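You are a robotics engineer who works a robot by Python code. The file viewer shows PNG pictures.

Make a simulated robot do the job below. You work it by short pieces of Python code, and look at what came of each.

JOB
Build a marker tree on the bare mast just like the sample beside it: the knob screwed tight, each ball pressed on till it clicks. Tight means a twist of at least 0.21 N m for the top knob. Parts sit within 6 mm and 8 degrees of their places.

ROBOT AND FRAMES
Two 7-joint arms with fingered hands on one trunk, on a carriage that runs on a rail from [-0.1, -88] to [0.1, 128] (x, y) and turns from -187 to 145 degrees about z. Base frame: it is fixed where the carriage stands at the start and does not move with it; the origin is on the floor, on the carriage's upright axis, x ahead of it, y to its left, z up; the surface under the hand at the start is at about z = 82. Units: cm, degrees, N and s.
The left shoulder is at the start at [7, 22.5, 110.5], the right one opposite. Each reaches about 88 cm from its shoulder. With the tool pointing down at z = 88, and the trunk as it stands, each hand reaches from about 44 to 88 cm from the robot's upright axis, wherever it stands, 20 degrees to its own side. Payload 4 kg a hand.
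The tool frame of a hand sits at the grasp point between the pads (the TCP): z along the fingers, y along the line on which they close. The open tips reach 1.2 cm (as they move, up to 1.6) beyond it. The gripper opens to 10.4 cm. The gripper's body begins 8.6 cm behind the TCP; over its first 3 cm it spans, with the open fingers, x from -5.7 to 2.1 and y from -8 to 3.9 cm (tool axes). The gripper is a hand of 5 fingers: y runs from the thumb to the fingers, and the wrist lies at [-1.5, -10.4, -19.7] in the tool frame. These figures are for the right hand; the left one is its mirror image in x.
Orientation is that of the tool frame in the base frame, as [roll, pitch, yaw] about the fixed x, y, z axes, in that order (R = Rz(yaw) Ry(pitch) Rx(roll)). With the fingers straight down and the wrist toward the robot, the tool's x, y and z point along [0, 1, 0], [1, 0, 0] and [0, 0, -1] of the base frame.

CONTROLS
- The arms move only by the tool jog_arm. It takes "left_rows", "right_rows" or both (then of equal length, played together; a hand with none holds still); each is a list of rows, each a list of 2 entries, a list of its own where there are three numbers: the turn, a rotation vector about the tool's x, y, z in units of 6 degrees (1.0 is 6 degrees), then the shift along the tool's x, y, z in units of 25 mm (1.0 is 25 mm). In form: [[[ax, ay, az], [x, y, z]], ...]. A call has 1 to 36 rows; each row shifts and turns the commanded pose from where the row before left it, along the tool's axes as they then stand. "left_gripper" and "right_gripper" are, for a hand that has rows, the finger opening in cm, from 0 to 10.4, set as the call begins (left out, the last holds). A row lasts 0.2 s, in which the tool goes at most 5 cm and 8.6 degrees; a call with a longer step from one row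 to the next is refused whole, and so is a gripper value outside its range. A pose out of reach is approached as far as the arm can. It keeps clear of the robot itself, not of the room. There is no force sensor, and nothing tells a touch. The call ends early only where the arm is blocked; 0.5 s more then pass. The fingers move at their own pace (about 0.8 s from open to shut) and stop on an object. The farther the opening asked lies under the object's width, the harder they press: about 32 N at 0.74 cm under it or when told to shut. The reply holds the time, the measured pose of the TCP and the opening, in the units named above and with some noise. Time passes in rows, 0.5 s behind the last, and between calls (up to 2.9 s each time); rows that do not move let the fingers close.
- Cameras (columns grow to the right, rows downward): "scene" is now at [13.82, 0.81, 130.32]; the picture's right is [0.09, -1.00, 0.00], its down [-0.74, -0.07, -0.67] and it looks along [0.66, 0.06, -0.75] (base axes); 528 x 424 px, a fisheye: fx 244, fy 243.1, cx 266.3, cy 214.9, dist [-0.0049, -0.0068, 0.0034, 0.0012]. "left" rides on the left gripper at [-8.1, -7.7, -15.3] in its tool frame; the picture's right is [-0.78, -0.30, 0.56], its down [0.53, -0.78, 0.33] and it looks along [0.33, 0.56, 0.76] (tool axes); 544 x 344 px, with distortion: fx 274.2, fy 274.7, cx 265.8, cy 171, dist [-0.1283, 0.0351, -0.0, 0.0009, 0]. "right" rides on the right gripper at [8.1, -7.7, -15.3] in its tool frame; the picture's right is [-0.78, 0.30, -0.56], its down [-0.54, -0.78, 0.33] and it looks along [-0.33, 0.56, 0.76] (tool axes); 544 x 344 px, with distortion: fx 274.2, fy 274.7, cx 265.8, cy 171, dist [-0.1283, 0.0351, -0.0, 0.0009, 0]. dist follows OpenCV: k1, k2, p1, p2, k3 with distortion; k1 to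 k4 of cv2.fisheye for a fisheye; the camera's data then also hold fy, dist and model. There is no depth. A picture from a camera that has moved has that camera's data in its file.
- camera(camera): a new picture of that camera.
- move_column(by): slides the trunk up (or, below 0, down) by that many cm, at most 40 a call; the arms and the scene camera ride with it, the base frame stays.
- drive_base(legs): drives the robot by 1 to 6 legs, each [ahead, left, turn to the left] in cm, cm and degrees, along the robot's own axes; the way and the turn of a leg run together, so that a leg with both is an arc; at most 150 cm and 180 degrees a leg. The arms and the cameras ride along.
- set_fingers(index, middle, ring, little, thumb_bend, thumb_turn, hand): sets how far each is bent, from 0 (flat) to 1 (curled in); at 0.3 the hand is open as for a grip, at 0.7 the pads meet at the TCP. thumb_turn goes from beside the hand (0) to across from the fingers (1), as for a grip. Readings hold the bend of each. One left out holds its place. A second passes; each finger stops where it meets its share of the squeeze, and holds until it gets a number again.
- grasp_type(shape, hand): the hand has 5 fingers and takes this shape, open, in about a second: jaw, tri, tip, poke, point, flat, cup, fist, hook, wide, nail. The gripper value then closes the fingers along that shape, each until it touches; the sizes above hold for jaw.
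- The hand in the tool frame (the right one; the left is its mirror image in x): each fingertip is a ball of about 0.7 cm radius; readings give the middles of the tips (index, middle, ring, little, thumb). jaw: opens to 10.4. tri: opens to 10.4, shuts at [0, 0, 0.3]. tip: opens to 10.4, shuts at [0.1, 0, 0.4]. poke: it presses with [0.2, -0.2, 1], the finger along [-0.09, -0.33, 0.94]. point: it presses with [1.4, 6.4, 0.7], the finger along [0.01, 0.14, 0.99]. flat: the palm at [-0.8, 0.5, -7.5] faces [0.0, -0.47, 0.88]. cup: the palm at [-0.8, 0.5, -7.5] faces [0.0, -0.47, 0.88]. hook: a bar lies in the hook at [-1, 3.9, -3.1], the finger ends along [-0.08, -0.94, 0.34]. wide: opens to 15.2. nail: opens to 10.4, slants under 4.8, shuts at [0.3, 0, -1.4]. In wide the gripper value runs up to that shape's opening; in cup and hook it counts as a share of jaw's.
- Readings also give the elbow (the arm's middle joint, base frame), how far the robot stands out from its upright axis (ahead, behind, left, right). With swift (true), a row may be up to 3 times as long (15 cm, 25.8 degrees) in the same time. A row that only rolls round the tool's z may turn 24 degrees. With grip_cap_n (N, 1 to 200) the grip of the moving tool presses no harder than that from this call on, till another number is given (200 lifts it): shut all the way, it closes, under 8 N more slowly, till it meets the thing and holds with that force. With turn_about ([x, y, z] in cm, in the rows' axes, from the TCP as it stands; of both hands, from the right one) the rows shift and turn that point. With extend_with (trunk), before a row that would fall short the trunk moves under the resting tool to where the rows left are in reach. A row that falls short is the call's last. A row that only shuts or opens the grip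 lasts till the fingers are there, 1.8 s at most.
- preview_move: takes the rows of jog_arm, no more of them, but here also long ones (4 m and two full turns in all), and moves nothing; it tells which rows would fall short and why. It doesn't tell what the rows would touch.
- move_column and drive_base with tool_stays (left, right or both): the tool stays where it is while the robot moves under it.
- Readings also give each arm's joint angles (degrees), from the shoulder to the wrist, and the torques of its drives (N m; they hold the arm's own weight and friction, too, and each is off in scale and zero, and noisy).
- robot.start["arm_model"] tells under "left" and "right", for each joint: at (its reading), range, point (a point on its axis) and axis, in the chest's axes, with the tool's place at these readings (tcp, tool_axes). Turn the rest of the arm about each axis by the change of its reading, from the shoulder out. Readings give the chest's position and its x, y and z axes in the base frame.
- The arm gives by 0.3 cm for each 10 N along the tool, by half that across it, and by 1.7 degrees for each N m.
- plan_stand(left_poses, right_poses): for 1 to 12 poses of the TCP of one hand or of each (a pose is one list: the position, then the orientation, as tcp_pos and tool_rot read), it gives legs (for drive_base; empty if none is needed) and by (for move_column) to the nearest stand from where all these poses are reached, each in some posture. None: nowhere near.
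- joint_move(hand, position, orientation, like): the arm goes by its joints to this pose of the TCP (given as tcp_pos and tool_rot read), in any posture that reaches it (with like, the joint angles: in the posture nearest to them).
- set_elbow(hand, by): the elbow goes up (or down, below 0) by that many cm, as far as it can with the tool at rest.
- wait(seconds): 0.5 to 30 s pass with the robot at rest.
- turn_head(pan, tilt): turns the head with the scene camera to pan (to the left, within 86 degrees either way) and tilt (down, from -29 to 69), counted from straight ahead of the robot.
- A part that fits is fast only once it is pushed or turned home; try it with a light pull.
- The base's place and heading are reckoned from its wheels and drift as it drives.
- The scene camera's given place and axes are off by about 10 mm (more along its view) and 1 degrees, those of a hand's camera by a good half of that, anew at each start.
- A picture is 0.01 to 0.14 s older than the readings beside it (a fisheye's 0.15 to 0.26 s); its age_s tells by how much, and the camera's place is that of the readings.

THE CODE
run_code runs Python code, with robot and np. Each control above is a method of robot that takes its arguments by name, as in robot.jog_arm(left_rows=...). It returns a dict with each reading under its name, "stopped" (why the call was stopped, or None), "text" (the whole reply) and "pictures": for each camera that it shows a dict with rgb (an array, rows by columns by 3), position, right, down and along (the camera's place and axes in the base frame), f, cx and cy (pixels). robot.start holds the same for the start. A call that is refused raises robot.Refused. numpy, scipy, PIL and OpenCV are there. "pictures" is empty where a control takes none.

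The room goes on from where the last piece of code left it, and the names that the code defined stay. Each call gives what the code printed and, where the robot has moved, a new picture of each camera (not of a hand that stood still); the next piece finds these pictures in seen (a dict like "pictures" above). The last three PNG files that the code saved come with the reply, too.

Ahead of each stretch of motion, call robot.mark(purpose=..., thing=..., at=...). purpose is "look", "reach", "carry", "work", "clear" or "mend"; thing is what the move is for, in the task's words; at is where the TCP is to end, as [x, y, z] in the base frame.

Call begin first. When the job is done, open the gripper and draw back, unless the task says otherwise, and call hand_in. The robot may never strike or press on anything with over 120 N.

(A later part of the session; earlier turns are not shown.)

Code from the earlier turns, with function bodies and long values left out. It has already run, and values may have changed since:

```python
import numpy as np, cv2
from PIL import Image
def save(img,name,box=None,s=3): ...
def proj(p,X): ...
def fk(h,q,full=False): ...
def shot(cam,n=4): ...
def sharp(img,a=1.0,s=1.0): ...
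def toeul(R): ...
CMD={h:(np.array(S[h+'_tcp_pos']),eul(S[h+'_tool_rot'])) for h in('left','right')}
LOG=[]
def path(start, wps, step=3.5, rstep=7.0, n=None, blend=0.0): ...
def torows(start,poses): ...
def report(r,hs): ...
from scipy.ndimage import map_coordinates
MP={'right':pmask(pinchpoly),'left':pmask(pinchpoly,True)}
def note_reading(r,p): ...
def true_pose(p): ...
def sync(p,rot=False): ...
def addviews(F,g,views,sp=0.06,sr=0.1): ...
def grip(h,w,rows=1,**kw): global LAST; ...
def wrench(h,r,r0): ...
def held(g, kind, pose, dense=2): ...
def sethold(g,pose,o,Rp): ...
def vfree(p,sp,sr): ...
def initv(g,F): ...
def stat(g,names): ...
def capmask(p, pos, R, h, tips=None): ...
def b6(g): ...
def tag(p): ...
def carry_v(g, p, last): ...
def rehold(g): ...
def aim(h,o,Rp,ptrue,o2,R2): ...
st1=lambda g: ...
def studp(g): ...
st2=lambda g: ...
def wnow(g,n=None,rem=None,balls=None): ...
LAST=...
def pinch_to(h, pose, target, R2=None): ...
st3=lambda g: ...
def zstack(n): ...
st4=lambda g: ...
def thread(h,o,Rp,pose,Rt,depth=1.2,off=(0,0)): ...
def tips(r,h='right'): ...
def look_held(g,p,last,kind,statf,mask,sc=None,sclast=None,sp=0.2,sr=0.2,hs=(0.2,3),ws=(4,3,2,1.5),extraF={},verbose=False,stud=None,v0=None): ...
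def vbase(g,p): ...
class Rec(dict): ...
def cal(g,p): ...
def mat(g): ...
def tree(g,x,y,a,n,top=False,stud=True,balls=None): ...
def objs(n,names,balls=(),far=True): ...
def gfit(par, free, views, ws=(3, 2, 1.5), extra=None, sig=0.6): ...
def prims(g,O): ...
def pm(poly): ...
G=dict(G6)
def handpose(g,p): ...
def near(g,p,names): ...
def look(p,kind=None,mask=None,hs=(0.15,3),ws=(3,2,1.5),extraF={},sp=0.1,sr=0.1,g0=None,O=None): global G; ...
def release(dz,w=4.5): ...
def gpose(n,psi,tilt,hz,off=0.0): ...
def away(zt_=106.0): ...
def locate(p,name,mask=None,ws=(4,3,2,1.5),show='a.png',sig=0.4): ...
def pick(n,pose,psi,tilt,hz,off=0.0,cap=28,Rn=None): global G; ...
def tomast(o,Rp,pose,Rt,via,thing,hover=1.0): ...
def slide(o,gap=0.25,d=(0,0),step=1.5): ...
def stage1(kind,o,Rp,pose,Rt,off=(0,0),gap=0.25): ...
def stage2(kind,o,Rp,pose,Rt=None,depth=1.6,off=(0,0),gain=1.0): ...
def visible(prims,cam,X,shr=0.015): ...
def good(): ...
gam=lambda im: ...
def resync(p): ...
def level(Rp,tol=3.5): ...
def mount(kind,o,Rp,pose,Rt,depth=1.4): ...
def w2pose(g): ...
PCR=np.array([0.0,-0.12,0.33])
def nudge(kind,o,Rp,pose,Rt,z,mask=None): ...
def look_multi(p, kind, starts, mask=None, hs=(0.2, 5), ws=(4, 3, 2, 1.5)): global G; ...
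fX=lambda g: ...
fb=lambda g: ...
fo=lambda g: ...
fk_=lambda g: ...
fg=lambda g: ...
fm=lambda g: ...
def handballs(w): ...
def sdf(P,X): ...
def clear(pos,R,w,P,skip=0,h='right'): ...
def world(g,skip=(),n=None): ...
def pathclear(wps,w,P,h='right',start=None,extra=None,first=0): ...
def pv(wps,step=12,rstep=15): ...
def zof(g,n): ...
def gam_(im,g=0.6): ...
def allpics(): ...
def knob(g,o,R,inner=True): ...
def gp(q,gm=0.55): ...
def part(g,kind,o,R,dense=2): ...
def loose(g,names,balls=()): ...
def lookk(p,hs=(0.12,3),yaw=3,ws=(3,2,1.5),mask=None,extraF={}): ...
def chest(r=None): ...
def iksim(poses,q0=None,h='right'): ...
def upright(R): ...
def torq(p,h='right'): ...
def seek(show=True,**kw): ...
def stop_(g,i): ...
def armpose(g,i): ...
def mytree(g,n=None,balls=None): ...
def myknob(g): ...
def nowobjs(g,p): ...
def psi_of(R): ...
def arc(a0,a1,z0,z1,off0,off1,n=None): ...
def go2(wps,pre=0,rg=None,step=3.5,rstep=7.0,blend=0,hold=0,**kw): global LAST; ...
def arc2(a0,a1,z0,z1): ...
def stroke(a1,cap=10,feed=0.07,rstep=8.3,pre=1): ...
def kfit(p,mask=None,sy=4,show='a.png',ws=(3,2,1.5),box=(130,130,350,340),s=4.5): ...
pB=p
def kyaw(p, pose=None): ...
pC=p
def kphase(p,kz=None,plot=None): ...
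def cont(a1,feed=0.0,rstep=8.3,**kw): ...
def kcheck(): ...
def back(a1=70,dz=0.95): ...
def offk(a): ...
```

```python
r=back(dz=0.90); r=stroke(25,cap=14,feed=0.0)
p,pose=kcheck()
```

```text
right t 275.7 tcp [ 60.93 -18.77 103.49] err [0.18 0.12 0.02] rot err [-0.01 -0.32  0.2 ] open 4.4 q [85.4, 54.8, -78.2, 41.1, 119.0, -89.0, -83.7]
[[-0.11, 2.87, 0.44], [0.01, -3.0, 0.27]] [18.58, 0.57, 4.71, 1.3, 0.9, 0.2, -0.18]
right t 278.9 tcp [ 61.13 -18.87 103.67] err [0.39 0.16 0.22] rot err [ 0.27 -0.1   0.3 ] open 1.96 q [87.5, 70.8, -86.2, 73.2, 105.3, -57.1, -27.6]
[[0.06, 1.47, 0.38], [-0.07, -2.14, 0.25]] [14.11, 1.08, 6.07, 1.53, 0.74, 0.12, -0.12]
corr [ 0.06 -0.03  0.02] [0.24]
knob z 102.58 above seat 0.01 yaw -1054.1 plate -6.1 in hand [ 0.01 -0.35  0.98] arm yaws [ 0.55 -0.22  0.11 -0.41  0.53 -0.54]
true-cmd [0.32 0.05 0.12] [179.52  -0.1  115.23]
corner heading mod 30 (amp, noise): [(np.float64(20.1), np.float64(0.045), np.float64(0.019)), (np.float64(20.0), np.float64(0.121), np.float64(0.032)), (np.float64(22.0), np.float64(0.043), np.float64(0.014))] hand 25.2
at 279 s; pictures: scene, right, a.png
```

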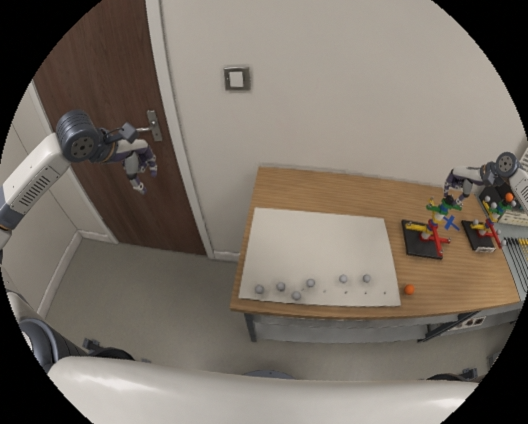

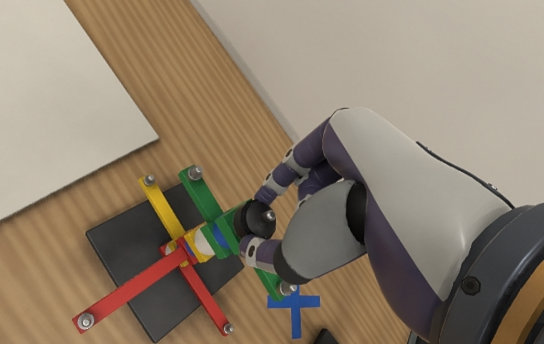

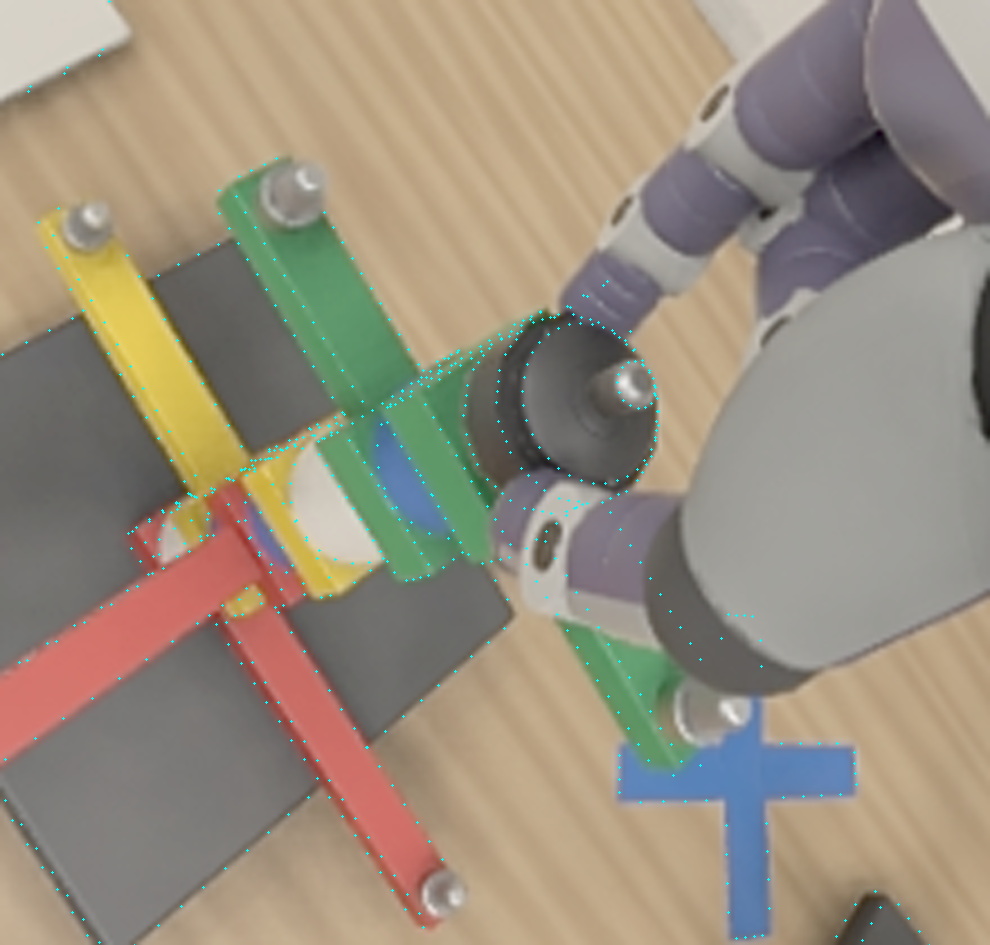

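```python
r=cont(-20); p,pose=kcheck()
```

```text
right t 280.8 tcp [ 60.86 -19.29 103.45] err [ 0.08 -0.23  0.02] rot err [ 0.32 -0.01 -0.1 ] open 1.98 q [90.1, 72.0, -89.7, 88.8, 66.0, -61.5, 43.1]
[[0.19, 1.46, 0.51], [0.1, -2.2, 0.24]] [13.74, -2.76, 6.27, 2.8, 0.84, 0.52, -0.08]
corr [-0.08 -0.01  0.03] [0.23]
knob z 102.55 above seat -0.02 yaw -1099.8 plate -6.0 in hand [ 0.15 -0.3   0.96] arm yaws [ 0.57 -0.27  0.24  0.04  0.19 -0.26]
true-cmd [ 0.2  -0.31  0.08] [179.92  -0.24  69.87]
corner heading mod 30 (amp, noise): [(np.float64(9.8), np.float64(0.049), np.float64(0.019)), (np.float64(1.6), np.float64(0.152), np.float64(0.04)), (np.float64(8.8), np.float64(0.049), np.float64(0.007))] hand 9.9
at 281 s; pictures: scene, right, a.png
```

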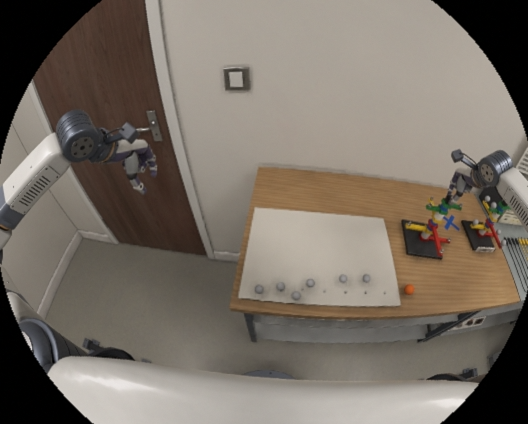

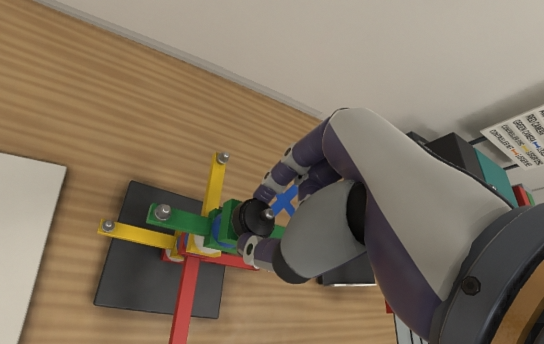

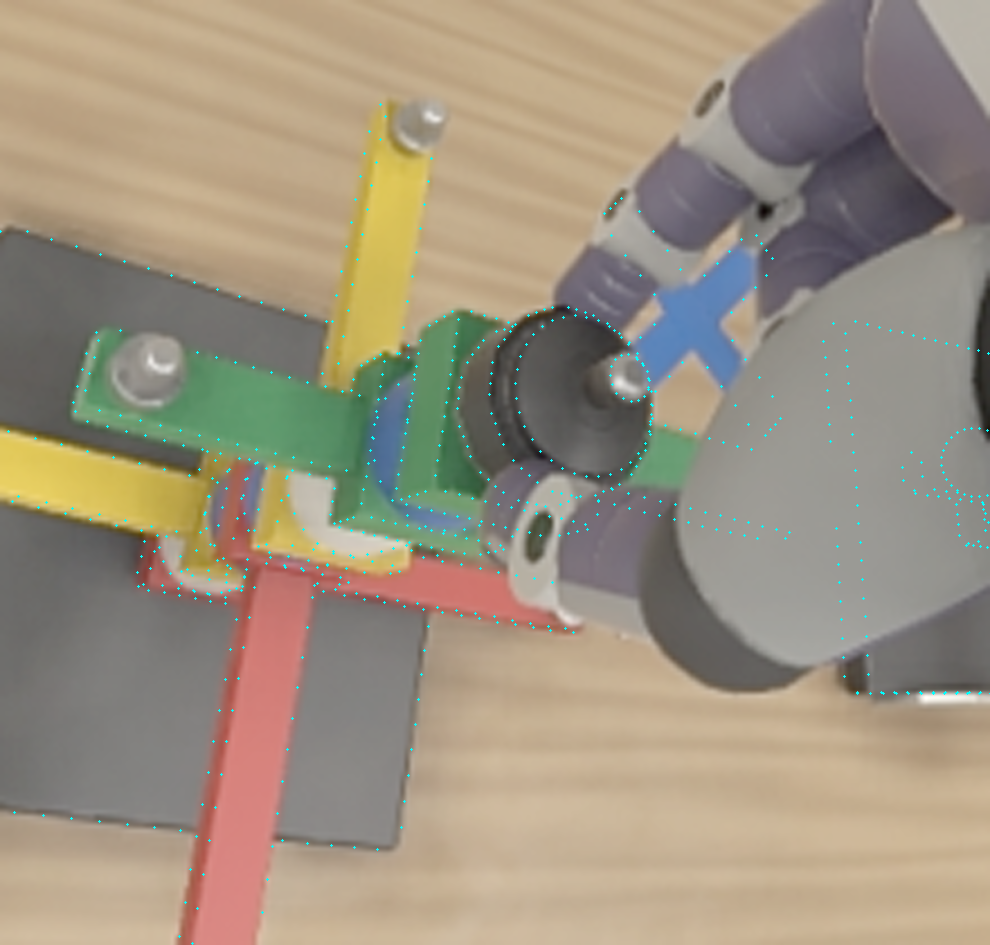

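```python
r=cont(-65); p,pose=kcheck()
```

```text
right t 282.7 tcp [ 60.53 -19.49 103.53] err [-0.18 -0.34  0.12] rot err [0.  0.  0.1] open 1.96 q [91.1, 61.7, -91.4, 85.7, 53.5, -89.1, 89.4]
[[0.19, 1.46, 0.51], [0.29, -2.13, 0.2]] [16.07, -3.74, 6.56, 2.05, 0.05, 0.94, -0.04]
corr [ 0.01 -0.04  0.01] [0.24]
knob z 102.52 above seat -0.05 yaw -1149.3 plate -6.1 in hand [ 0.2  -0.24  1.01] arm yaws [-0.3  -0.11  0.19  0.23 -0.17  0.18]
true-cmd [-0.04 -0.27  0.12] [179.84  -0.03  25.11]
corner heading mod 30 (amp, noise): [(np.float64(16.4), np.float64(0.058), np.float64(0.013)), (np.float64(18.8), np.float64(0.082), np.float64(0.028)), (np.float64(20.4), np.float64(0.052), np.float64(0.007))] hand 25.1
at 283 s; pictures: scene, right, a.png
```

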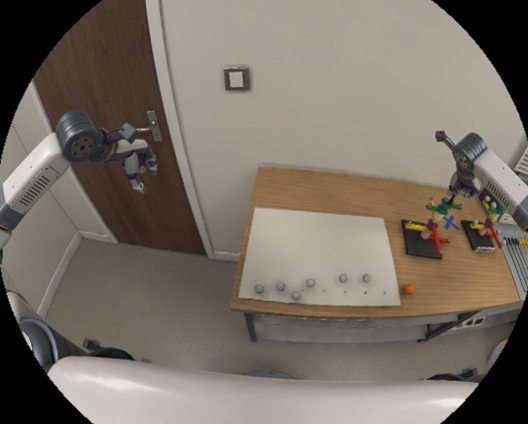

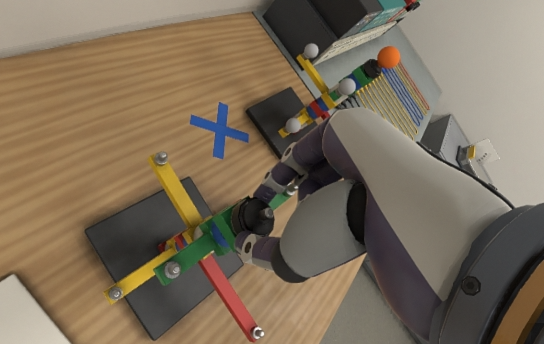

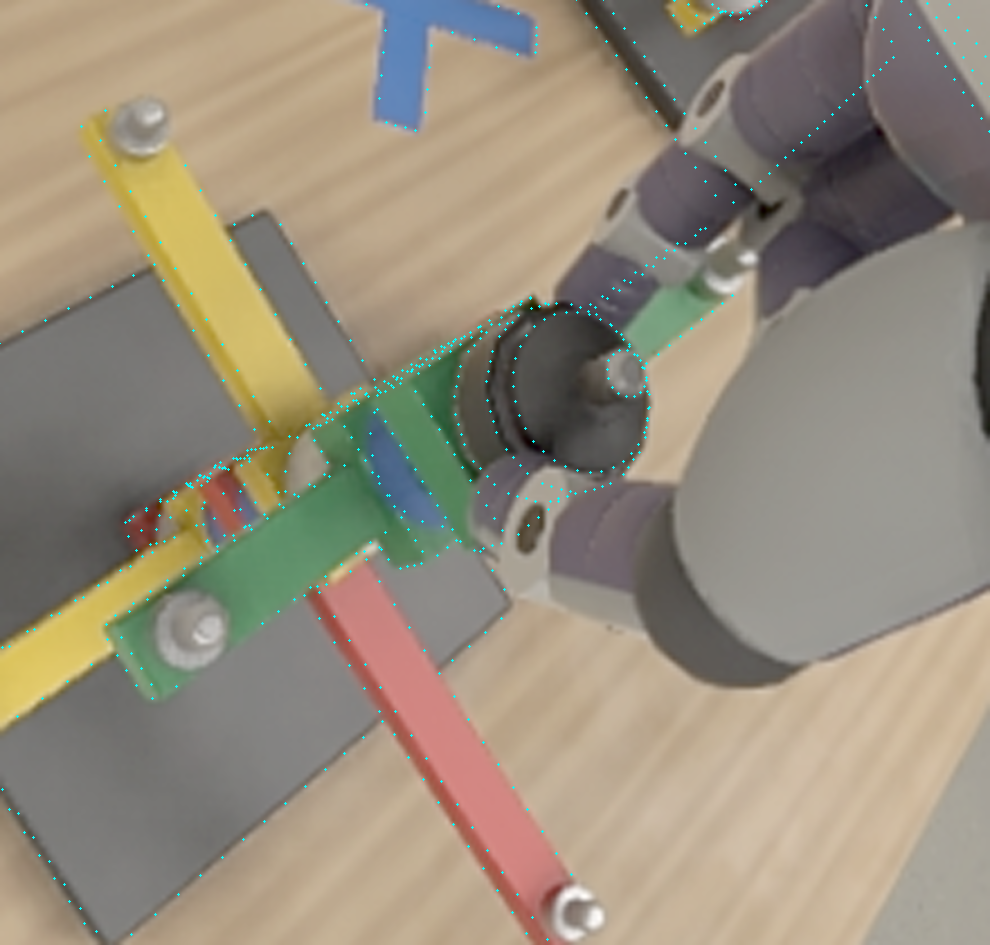

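```python
p=tag(gp(shot('right',24))); pose=kfit(p,sy=8,show=None); pD=p
def strips(p,kz=None):
    pc=cal(G,p); kz=G['kz'] if kz is None else kz; img=p['rgb'].astype(np.float32); c=np.array([G['mx'],G['my'],kz]); d=pc['position']-c; b=np.degrees(np.arctan2(d[1],d[0])); out=[]
    a0=np.floor((b-180)/30)*30
    for zz in(0,G['k1']):
        a=np.radians(a0+np.arange(0,390,1.)); rr=np.arange(1.15,1.8,0.01)
        X=c+[0,0,zz]+np.stack([np.cos(a),np.sin(a),0*a],1)[:,None]*rr[None,:,None]; uv=proj(pc,X.reshape(-1,3)).reshape(len(a),len(rr),2)
        I=np.stack([map_coordinates(img[...,k],[uv[...,1],uv[...,0]],order=3) for k in range(3)],-1).transpose(1,0,2)[::-1].copy(); I[:6,::30]=[255,255,0]; I[:12,int(b-a0)]=[255,0,0]; out.append(I)
    return np.vstack(out)
Image.fromarray(cv2.resize(np.clip(np.vstack([strips(pB,102.77),strips(pC,102.71),strips(pD)]),0,255).astype(np.uint8),None,fx=3,fy=2.5,interpolation=cv2.INTER_CUBIC)).save('a.png')
save(sharp(p['rgb'],0.6),'b.png',(222,185,284,247),15)
```

```text
corr [ 0.01 -0.04  0.01] [0.24]
knob z 102.52 above seat -0.05 yaw -1149.6 plate -6.1 in hand [ 0.2  -0.25  1.01] arm yaws [-0.29 -0.12  0.19  0.21 -0.19  0.18]
at 283 s; pictures: a.png, b.png
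```

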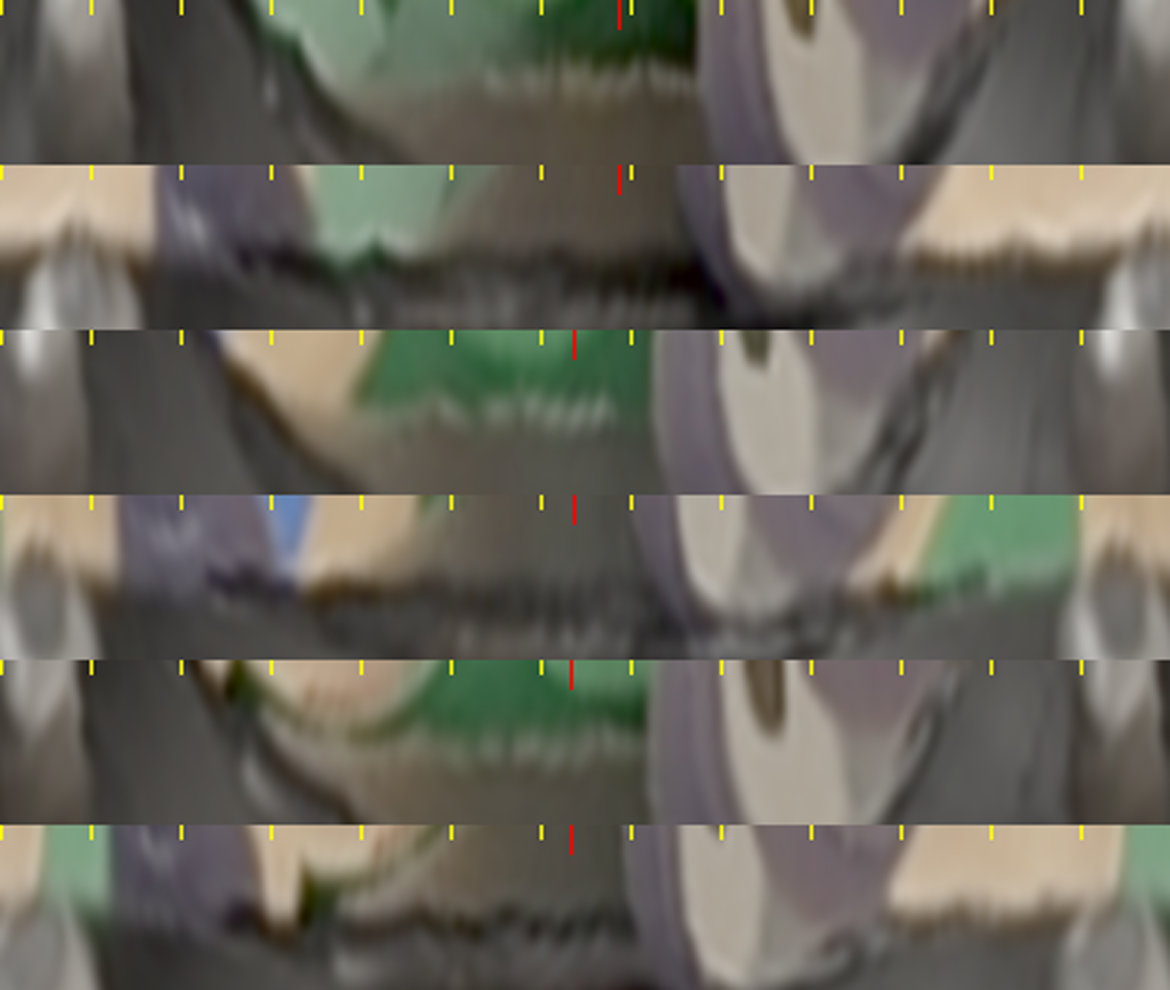

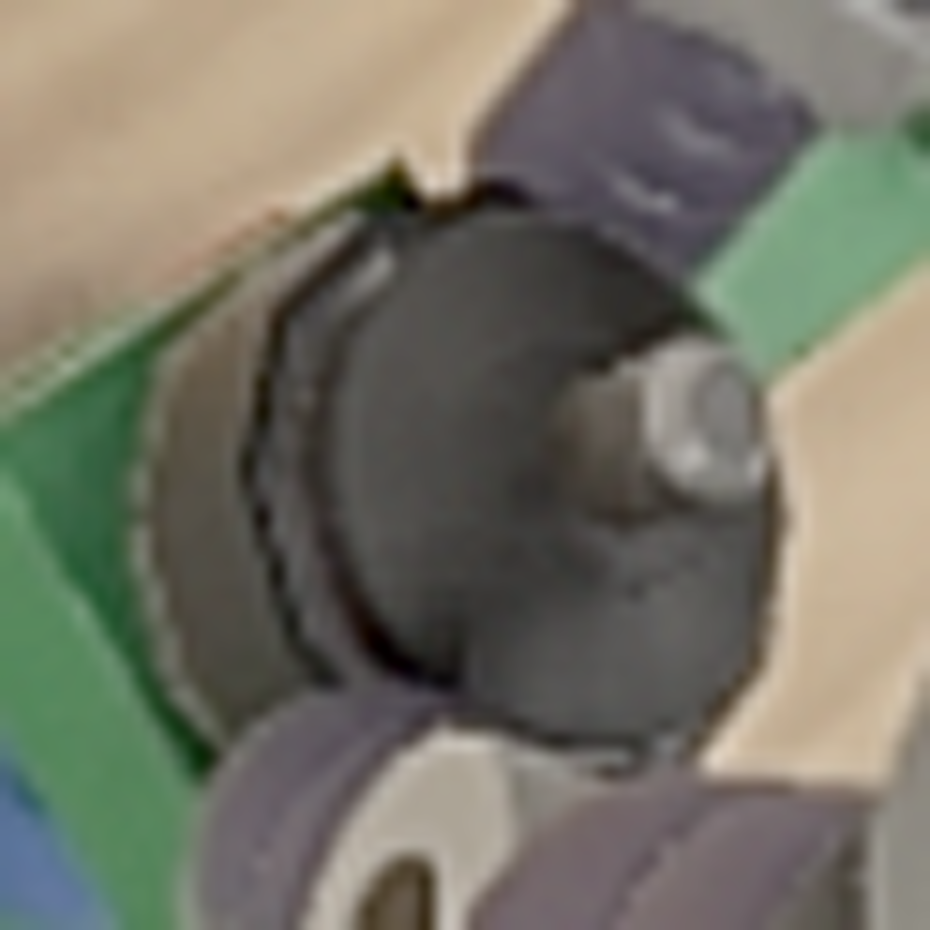

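```python
KH=[]
def kcheck():
    p=tag(gp(shot('right',12))); pose=kfit(p,sy=8,show=None); print('true-cmd',pose[0]-CMD['right'][0],toeul(pose[1]),'hand mod 30: %.1f'%(psi_of(pose[1])%30)); KH.append((p,G['kz']))
    Image.fromarray(cv2.resize(np.clip(np.vstack([strips(*k) for k in KH[-2:]]),0,255).astype(np.uint8),None,fx=3,fy=2.5,interpolation=cv2.INTER_CUBIC)).save('a.png'); return p,pose
KH.append((pD,G['kz']))
r=cont(-110); p,pose=kcheck()
```

```text
right t 284.5 tcp [ 60.65 -19.28 103.6 ] err [ 0.03 -0.15  0.2 ] rot err [-0.   0.   0.1] open 1.95 q [91.6, 47.0, -92.5, 64.0, 60.5, -110.7, 121.2]
[[0.17, 1.58, 0.54], [0.07, -2.08, 0.34]] [20.9, -3.08, 6.04, 0.46, -0.64, 0.72, -0.02]
corr [-0.02 -0.01  0.04] [0.26]
knob z 102.53 above seat -0.04 yaw -1192.8 plate -6.0 in hand [ 0.15 -0.24  1.01] arm yaws [ 0.17 -0.19 -0.12 -0.05 -0.15  0.05]
true-cmd [-0.09 -0.15  0.15] [179.73   0.01 -19.85] hand mod 30: 10.1
at 284 s; pictures: scene, right, a.png
```

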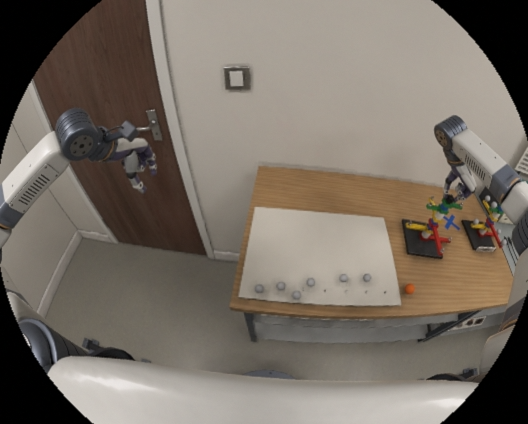

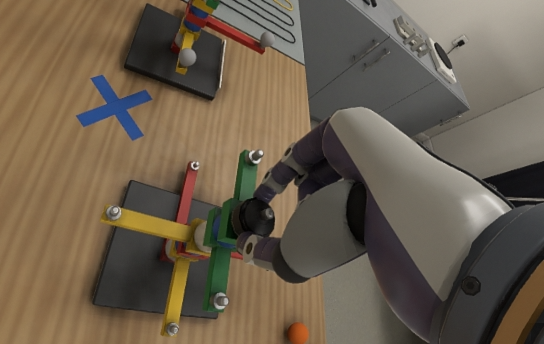

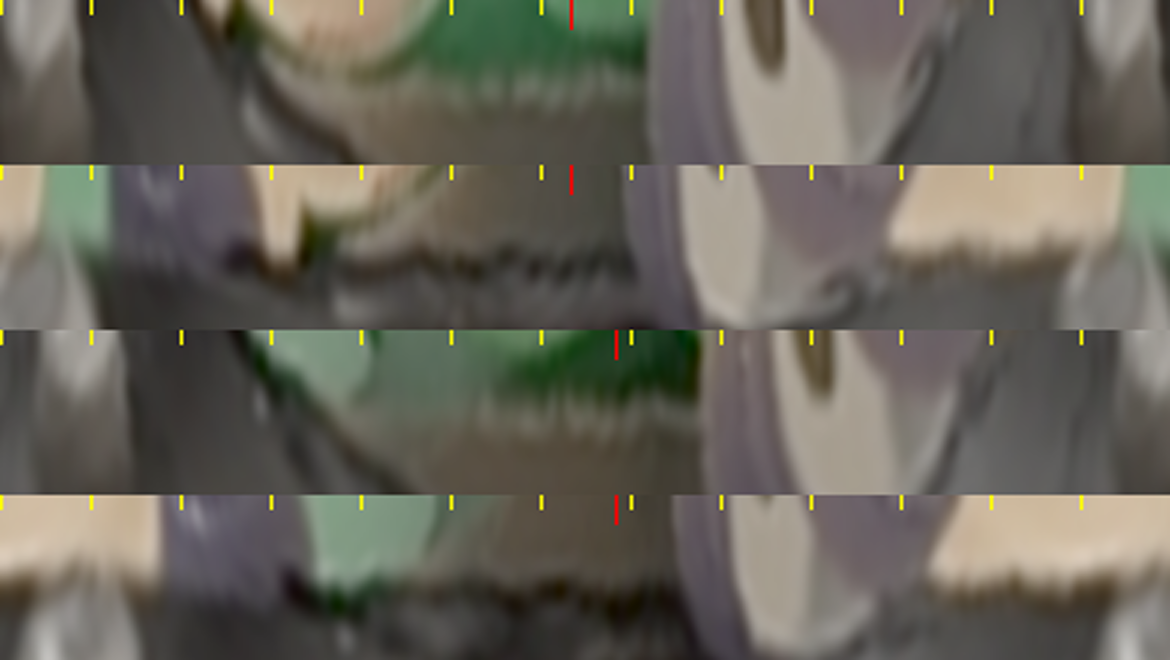

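```python
def tsample(n=4):
    T=[LAST['right_joint torques']]+[robot.wait(seconds=0.5)['right_joint torques'] for _ in range(n-1)]; return np.mean(T,0),np.std(T,0,ddof=1)
def twist(T1,T0,q=None):
    # force at the pinch and twist about the tool's z, from the change of the drive torques
    p_,R_,pts,axs=fk('right',q or LAST['right_joint angles'],True); c=p_+R_@PCR
    J=np.c_[np.cross(axs,(c-pts)/100)@R_,axs@R_[:,2]]; s=np.array([1.0,1.0,.5,.5,.15,.15,.04]); A=J/s[:,None]
    x=np.linalg.lstsq(A,(T1-T0)/s,rcond=None)[0]; print('hand pushes F',x[:3],'twist %.2f +- %.2f'%(x[3],np.sqrt(np.linalg.inv(A.T@A)[3,3])),'dT',T1-T0); return x
T1,s1=tsample(3)
r=grip('right',4.3); T0,s0=tsample(3); print(T1,s1,T0,s0); twist(T1,T0)
```

```text
right t 286.8 tcp [ 60.73 -18.99 103.63] err [0.11 0.14 0.23] rot err [0.03 0.09 0.2 ] open 4.24 q [91.6, 46.8, -92.4, 63.8, 60.5, -110.7, 121.1]
[[0.02, 2.96, 0.4], [-0.02, -2.89, 0.33]]
[21.   -3.05  6.08  0.79 -0.61  0.8  -0.06] [0.1  0.08 0.04 0.29 0.03 0.07 0.04] [19.55 -0.51  5.28  0.3  -0.61 -0.25 -0.21] [0.15 0.21 0.09 0.06 0.02 0.03 0.01]
hand pushes F [ 3.86 -3.19 -0.4 ] twist 0.05 +- 0.06 dT [ 1.45 -2.54  0.8   0.49  0.01  1.04  0.15]
at 288 s; pictures: scene, right
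```

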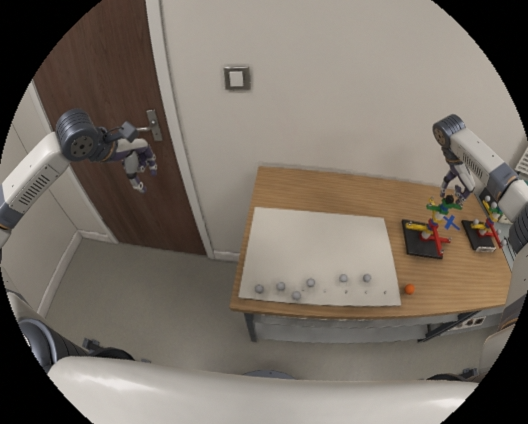

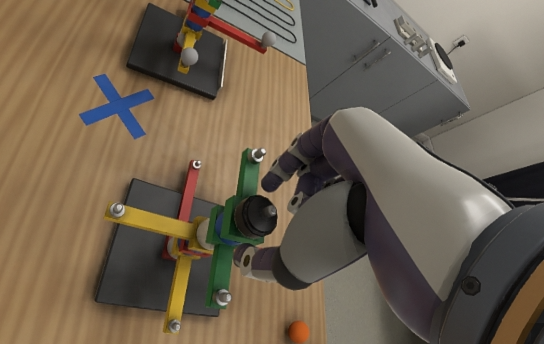

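```python
def offk(a): return np.array([np.interp(a,[-110,-65,-20,25,70],[0.06,0.02,0.08,0.10,0.14]),np.interp(a,[-110,-65,-20,25,70],[0.05,-0.05,-0.08,-0.05,0.0])])
a0=psi_of(CMD['right'][1]); z0=CMD['right'][0][2]
r=go2(arc2(a0,55,z0,G['kz']+0.86),rstep=14,swift=True)
p=tag(gp(shot('right',12))); pose=kfit(p,sy=8,mask=MP['right']); print('true-cmd',pose[0]-CMD['right'][0]); KH.append((p,G['kz']))
```

```text
right t 290.9 tcp [ 60.91 -18.78 103.65] err [0.15 0.2  0.26] rot err [ 0.3  -0.09  0.1 ] open 4.25 q [85.4, 61.7, -80.8, 53.5, 119.2, -76.8, -66.7]
corr [ 0.12 -0.15 -0.04] [0.29]
knob z 102.55 above seat -0.03 yaw -1193.0 plate -6.0 in hand [ 0.04 -0.33  1.02] arm yaws [ 0.55 -0.37 -0.05 -0.03  0.29 -0.37]
true-cmd [0.21 0.12 0.18]
at 291 s; pictures: scene, right, a.png
```

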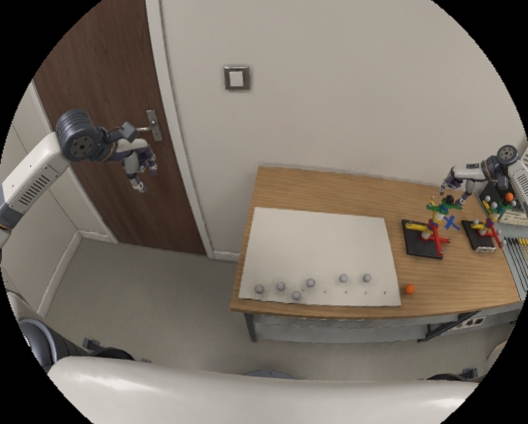

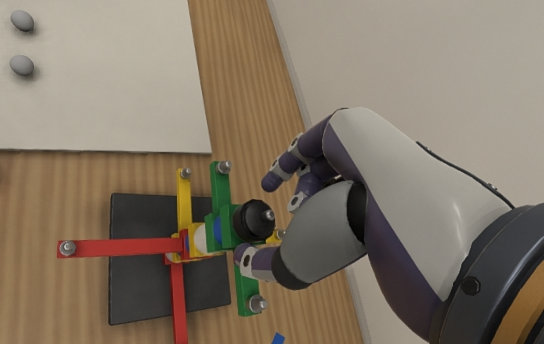

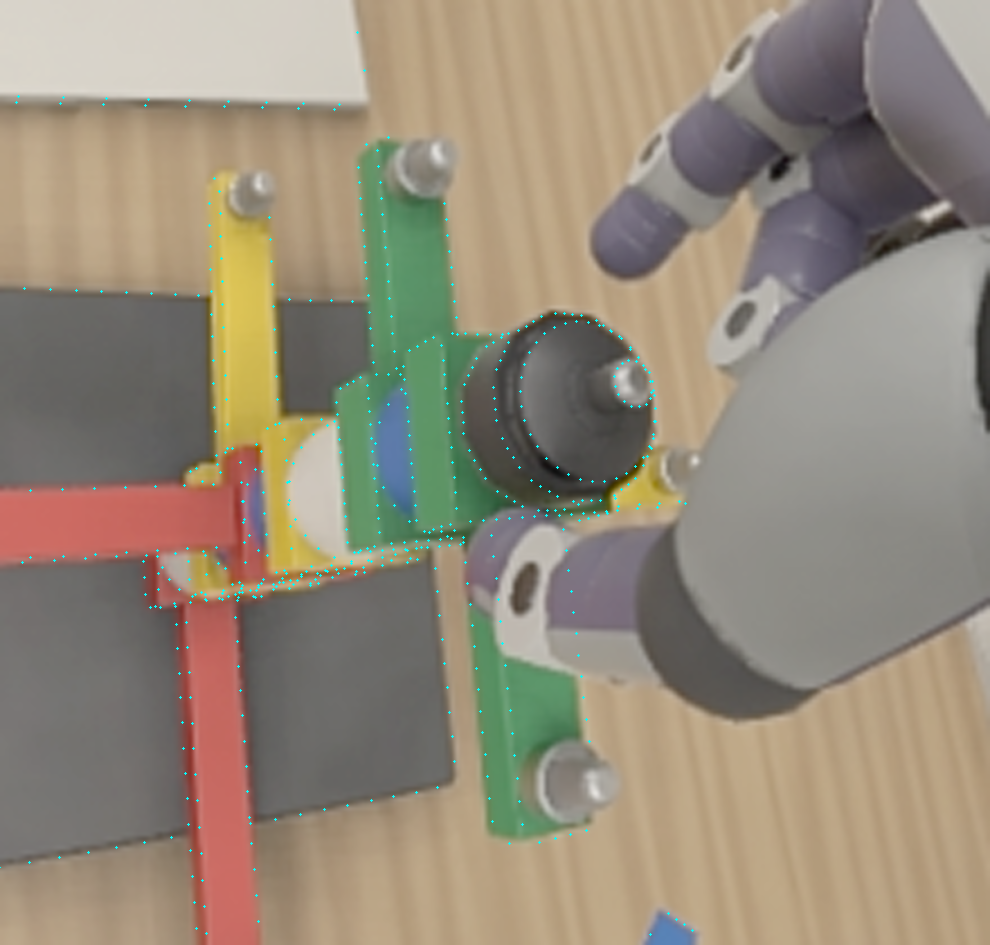

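```python
def offk(a): return np.array([np.interp(a,[-110,-65,-20,25,70],[0.0,0.0,0.05,0.12,0.08]),np.interp(a,[-110,-65,-20,25,70],[-0.12,-0.2,-0.17,-0.08,-0.10])])
CMD['right']=(CMD['right'][0]+[0.12,0.22,0.15],CMD['right'][1])
def stroke2(a1,cap,dz=0.86,rstep=8.3):
    global LAST
    a0=psi_of(CMD['right'][1]); z=G['kz']+dz; s=arc2(a0,a0,z,z)[-1]
    PP=[[s[0],s[1]]]*2+path((s[0],s[1]),arc2(a0,a1,z,z-0.05*abs(a0-a1)/180),3.5,rstep); rows=torows(CMD['right'],PP); rows[1]=[[0,0,0],[0,0,0]]
    r=robot.jog_arm(right_rows=rows,right_gripper=0,grip_cap_n=cap); LAST=r; LOG.append(r); CMD['right']=(PP[-1][0].copy(),PP[-1][1].copy()); report(r,['right']); print(tips(r),r['right_joint torques']); G['kya']+=a1-a0; return r
G['kz']=102.53
r=stroke2(10,14); p,pose=kcheck()
```

```text
right t 293.2 tcp [ 60.74 -19.12 103.38] err [-0.09 -0.1   0.  ] rot err [ 0.31 -0.05  0.1 ] open 2.26 q [90.6, 73.0, -90.3, 80.3, 92.6, -53.3, -3.5]
[[0.04, 1.81, 0.44], [0.04, -2.23, 0.32]] [14.6, -0.03, 6.83, 0.75, 0.32, 0.66, -0.2]
corr [-0.01 -0.09 -0.09] [0.24]
knob z 102.54 above seat -0.04 yaw -1235.3 plate -6.0 in hand [ 0.13 -0.14  0.8 ] arm yaws [ 0.59 -0.52  0.2   0.03  0.36 -0.1 ]
true-cmd [ 0.08 -0.2  -0.04] [179.79  -0.35 100.13] hand mod 30: 10.1
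at 293 s; pictures: scene, right, a.png
```

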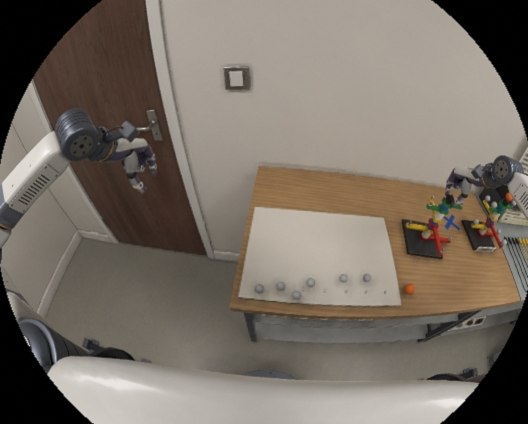

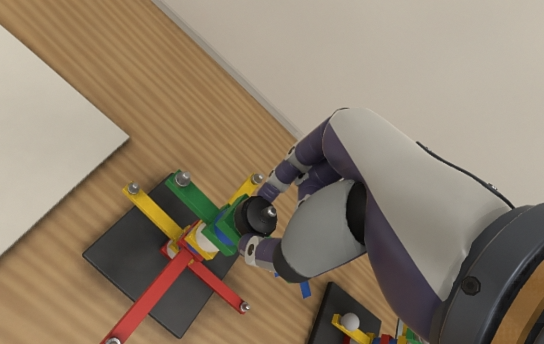

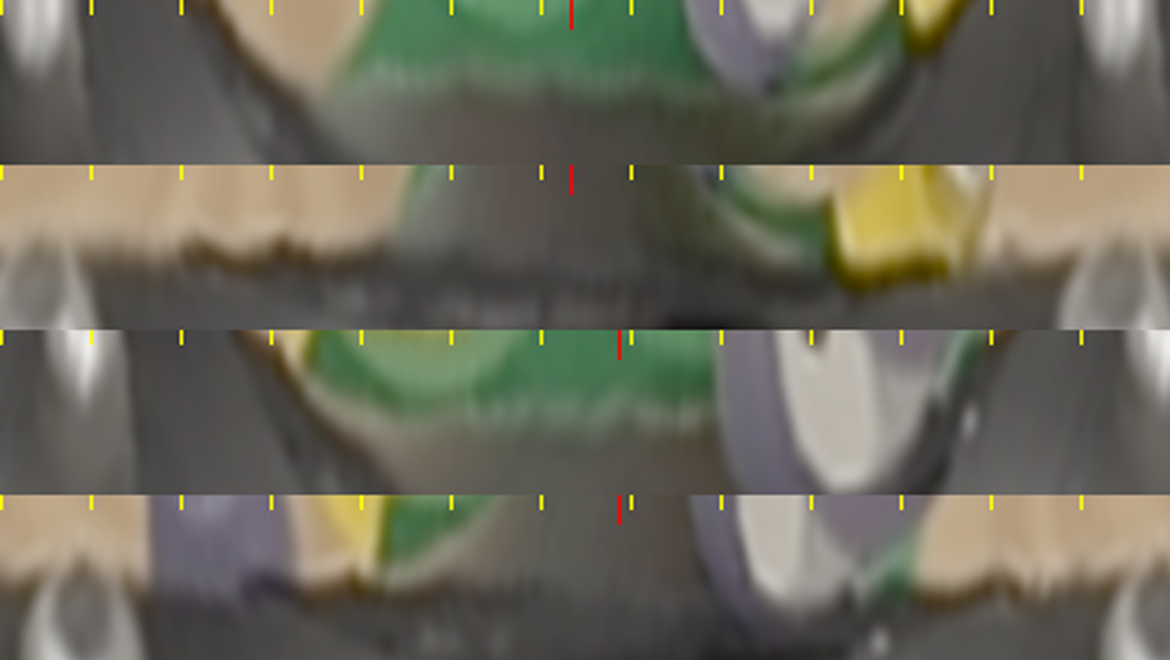

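```python
r=cont(-35); p,pose=kcheck()
```

```text
right t 295.2 tcp [ 60.85 -19.36 103.4 ] err [ 0.03 -0.29  0.04] rot err [ 0.25 -0.17 -0.2 ] open 2.2 q [93.3, 69.6, -94.0, 90.1, 59.2, -69.1, 62.1]
[[0.0, 1.71, 0.36], [0.13, -2.25, 0.33]] [15.09, -2.16, 7.08, 0.13, -0.7, 0.84, -0.17]
corr [0.02 0.05 0.13] [0.28]
knob z 102.53 above seat -0.04 yaw -1279.3 plate -6.1 in hand [ 0.18 -0.19  0.87] arm yaws [ 0.04 -0.17  0.18  0.08  0.1  -0.62]
true-cmd [-0.03 -0.3   0.03] [179.79  -0.35  54.69] hand mod 30: 24.7
at 295 s; pictures: scene, right, a.png
```

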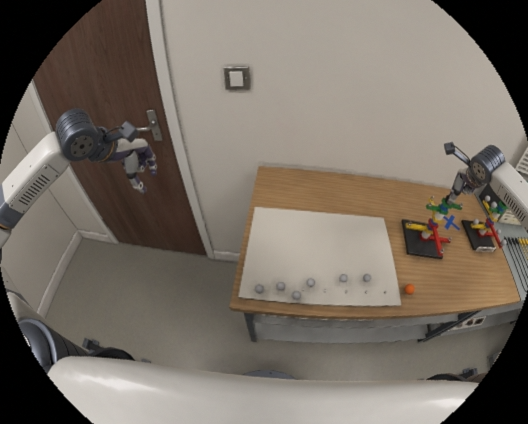

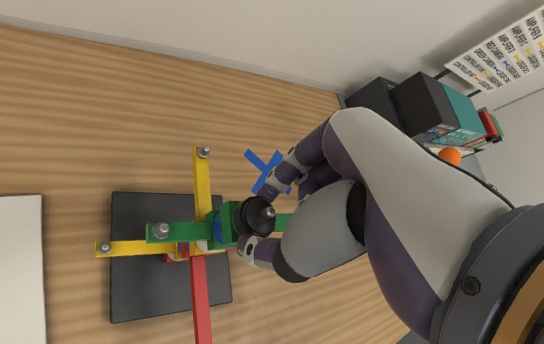

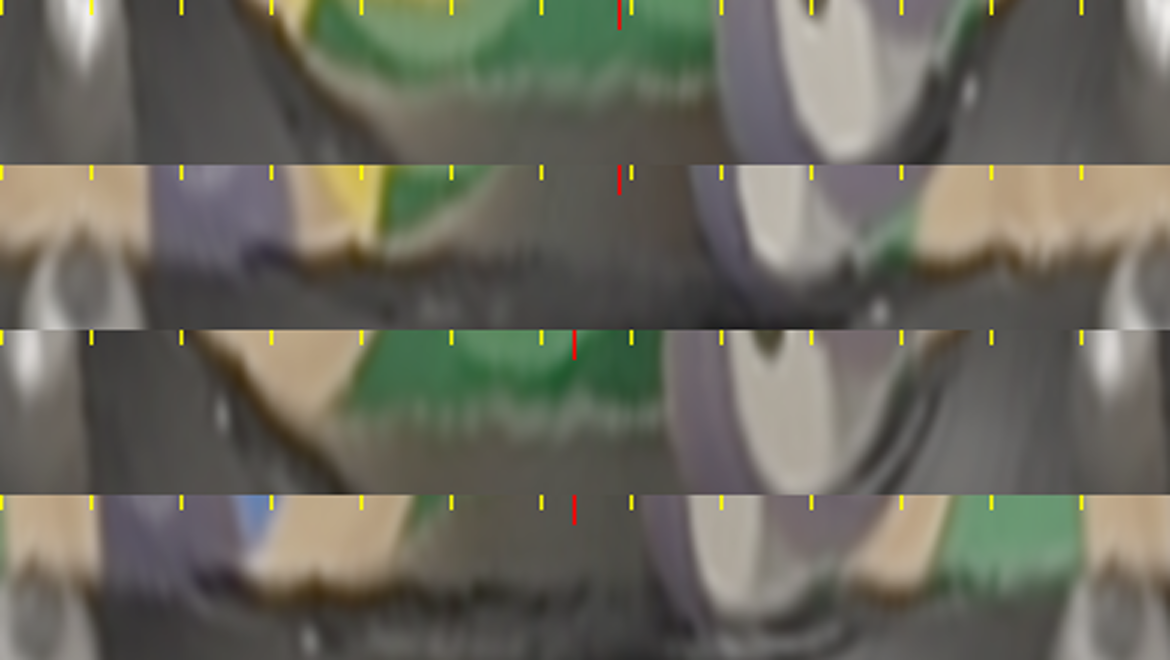

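```python
r=cont(-110); p,pose=kcheck()
```

```text
right t 297.6 tcp [ 60.66 -19.35 103.42] err [ 0.02 -0.22  0.09] rot err [ 0.35  0.09 -0.1 ] open 2.08 q [92.6, 47.1, -93.8, 63.8, 61.8, -110.2, 121.4]
[[0.0, 1.71, 0.36], [-0.03, -2.26, 0.33]] [21.2, -0.58, 5.89, -0.51, -1.52, 0.11, 0.03]
corr [-0.01  0.12  0.05] [0.28]
knob z 102.47 above seat -0.11 yaw -1348.0 plate -6.1 in hand [ 0.08 -0.2   0.89] arm yaws [ 0.31 -0.1  -0.11  0.08 -0.03 -0.64]
true-cmd [-0.04 -0.14  0.02] [-179.91    0.01  -19.94] hand mod 30: 10.1
at 298 s; pictures: scene, right, a.png
```

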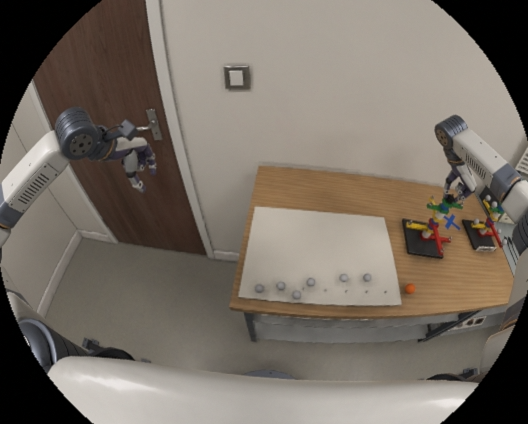

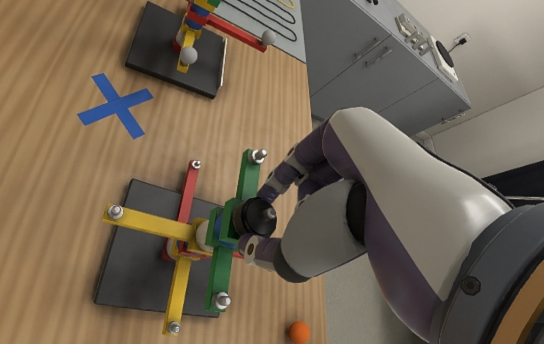

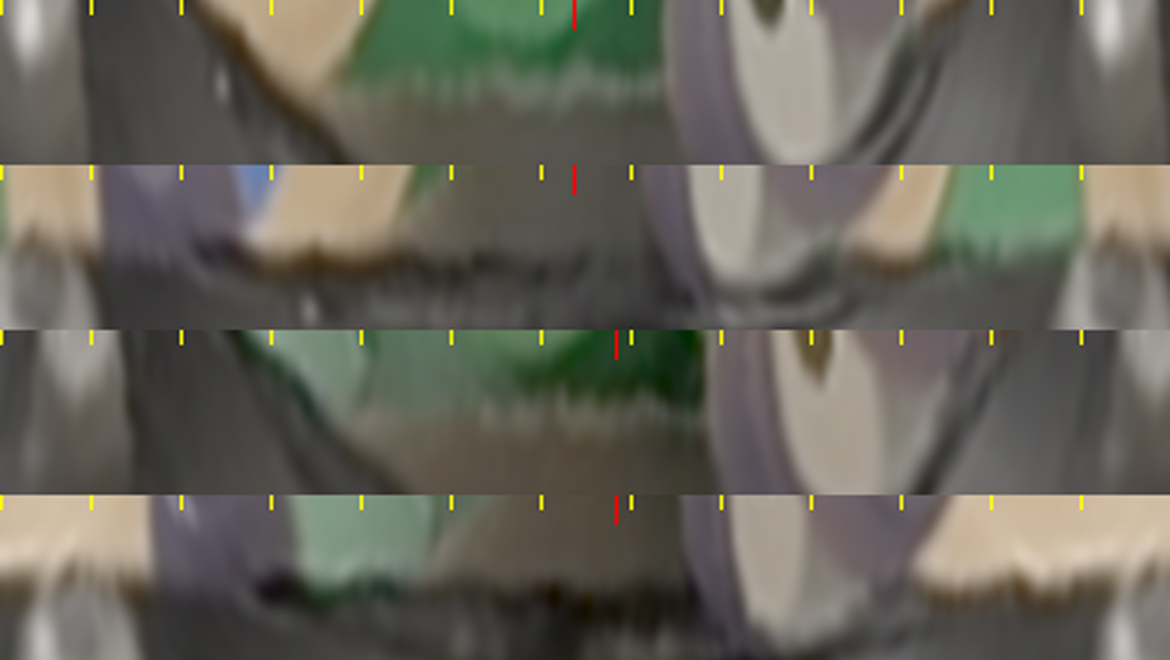

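```python
T1,s1=tsample(3)
r=grip('right',4.3); T0,s0=tsample(2); print(T1,s1,T0,s0); twist(T1,T0)
p=tag(gp(shot('right',12))); pose=kfit(p,sy=8,mask=MP['right']); print('true-cmd',pose[0]-CMD['right'][0]); KH.append((p,G['kz']))
```

```text
right t 300.0 tcp [ 60.68 -19.35 103.45] err [ 0.04 -0.22  0.12] rot err [ 0.19 -0.07  0.1 ] open 4.29 q [92.6, 47.2, -93.8, 64.0, 61.7, -110.2, 121.4]
[[0.0, 2.9, 0.37], [-0.02, -2.95, 0.35]]
[21.49 -0.49  5.78 -0.47 -1.53  0.13 -0.  ] [0.26 0.16 0.12 0.04 0.01 0.02 0.03] [19.39 -0.23  5.22  0.3  -0.6  -0.24 -0.22] [0.17 0.33 0.04 0.01 0.01 0.01 0.02]
hand pushes F [ 3.58  1.22 -2.9 ] twist 0.05 +- 0.06 dT [ 2.1  -0.26  0.56 -0.77 -0.92  0.37  0.22]
corr [-0.07  0.11  0.  ] [0.29]
knob z 102.46 above seat -0.11 yaw -1346.2 plate -6.1 in hand [ 0.06 -0.21  0.91] arm yaws [ 0.35 -0.12 -0.17  0.03 -0.05 -0.62]
true-cmd [-0.02 -0.15  0.05]
at 300 s; pictures: scene, right, a.png
```

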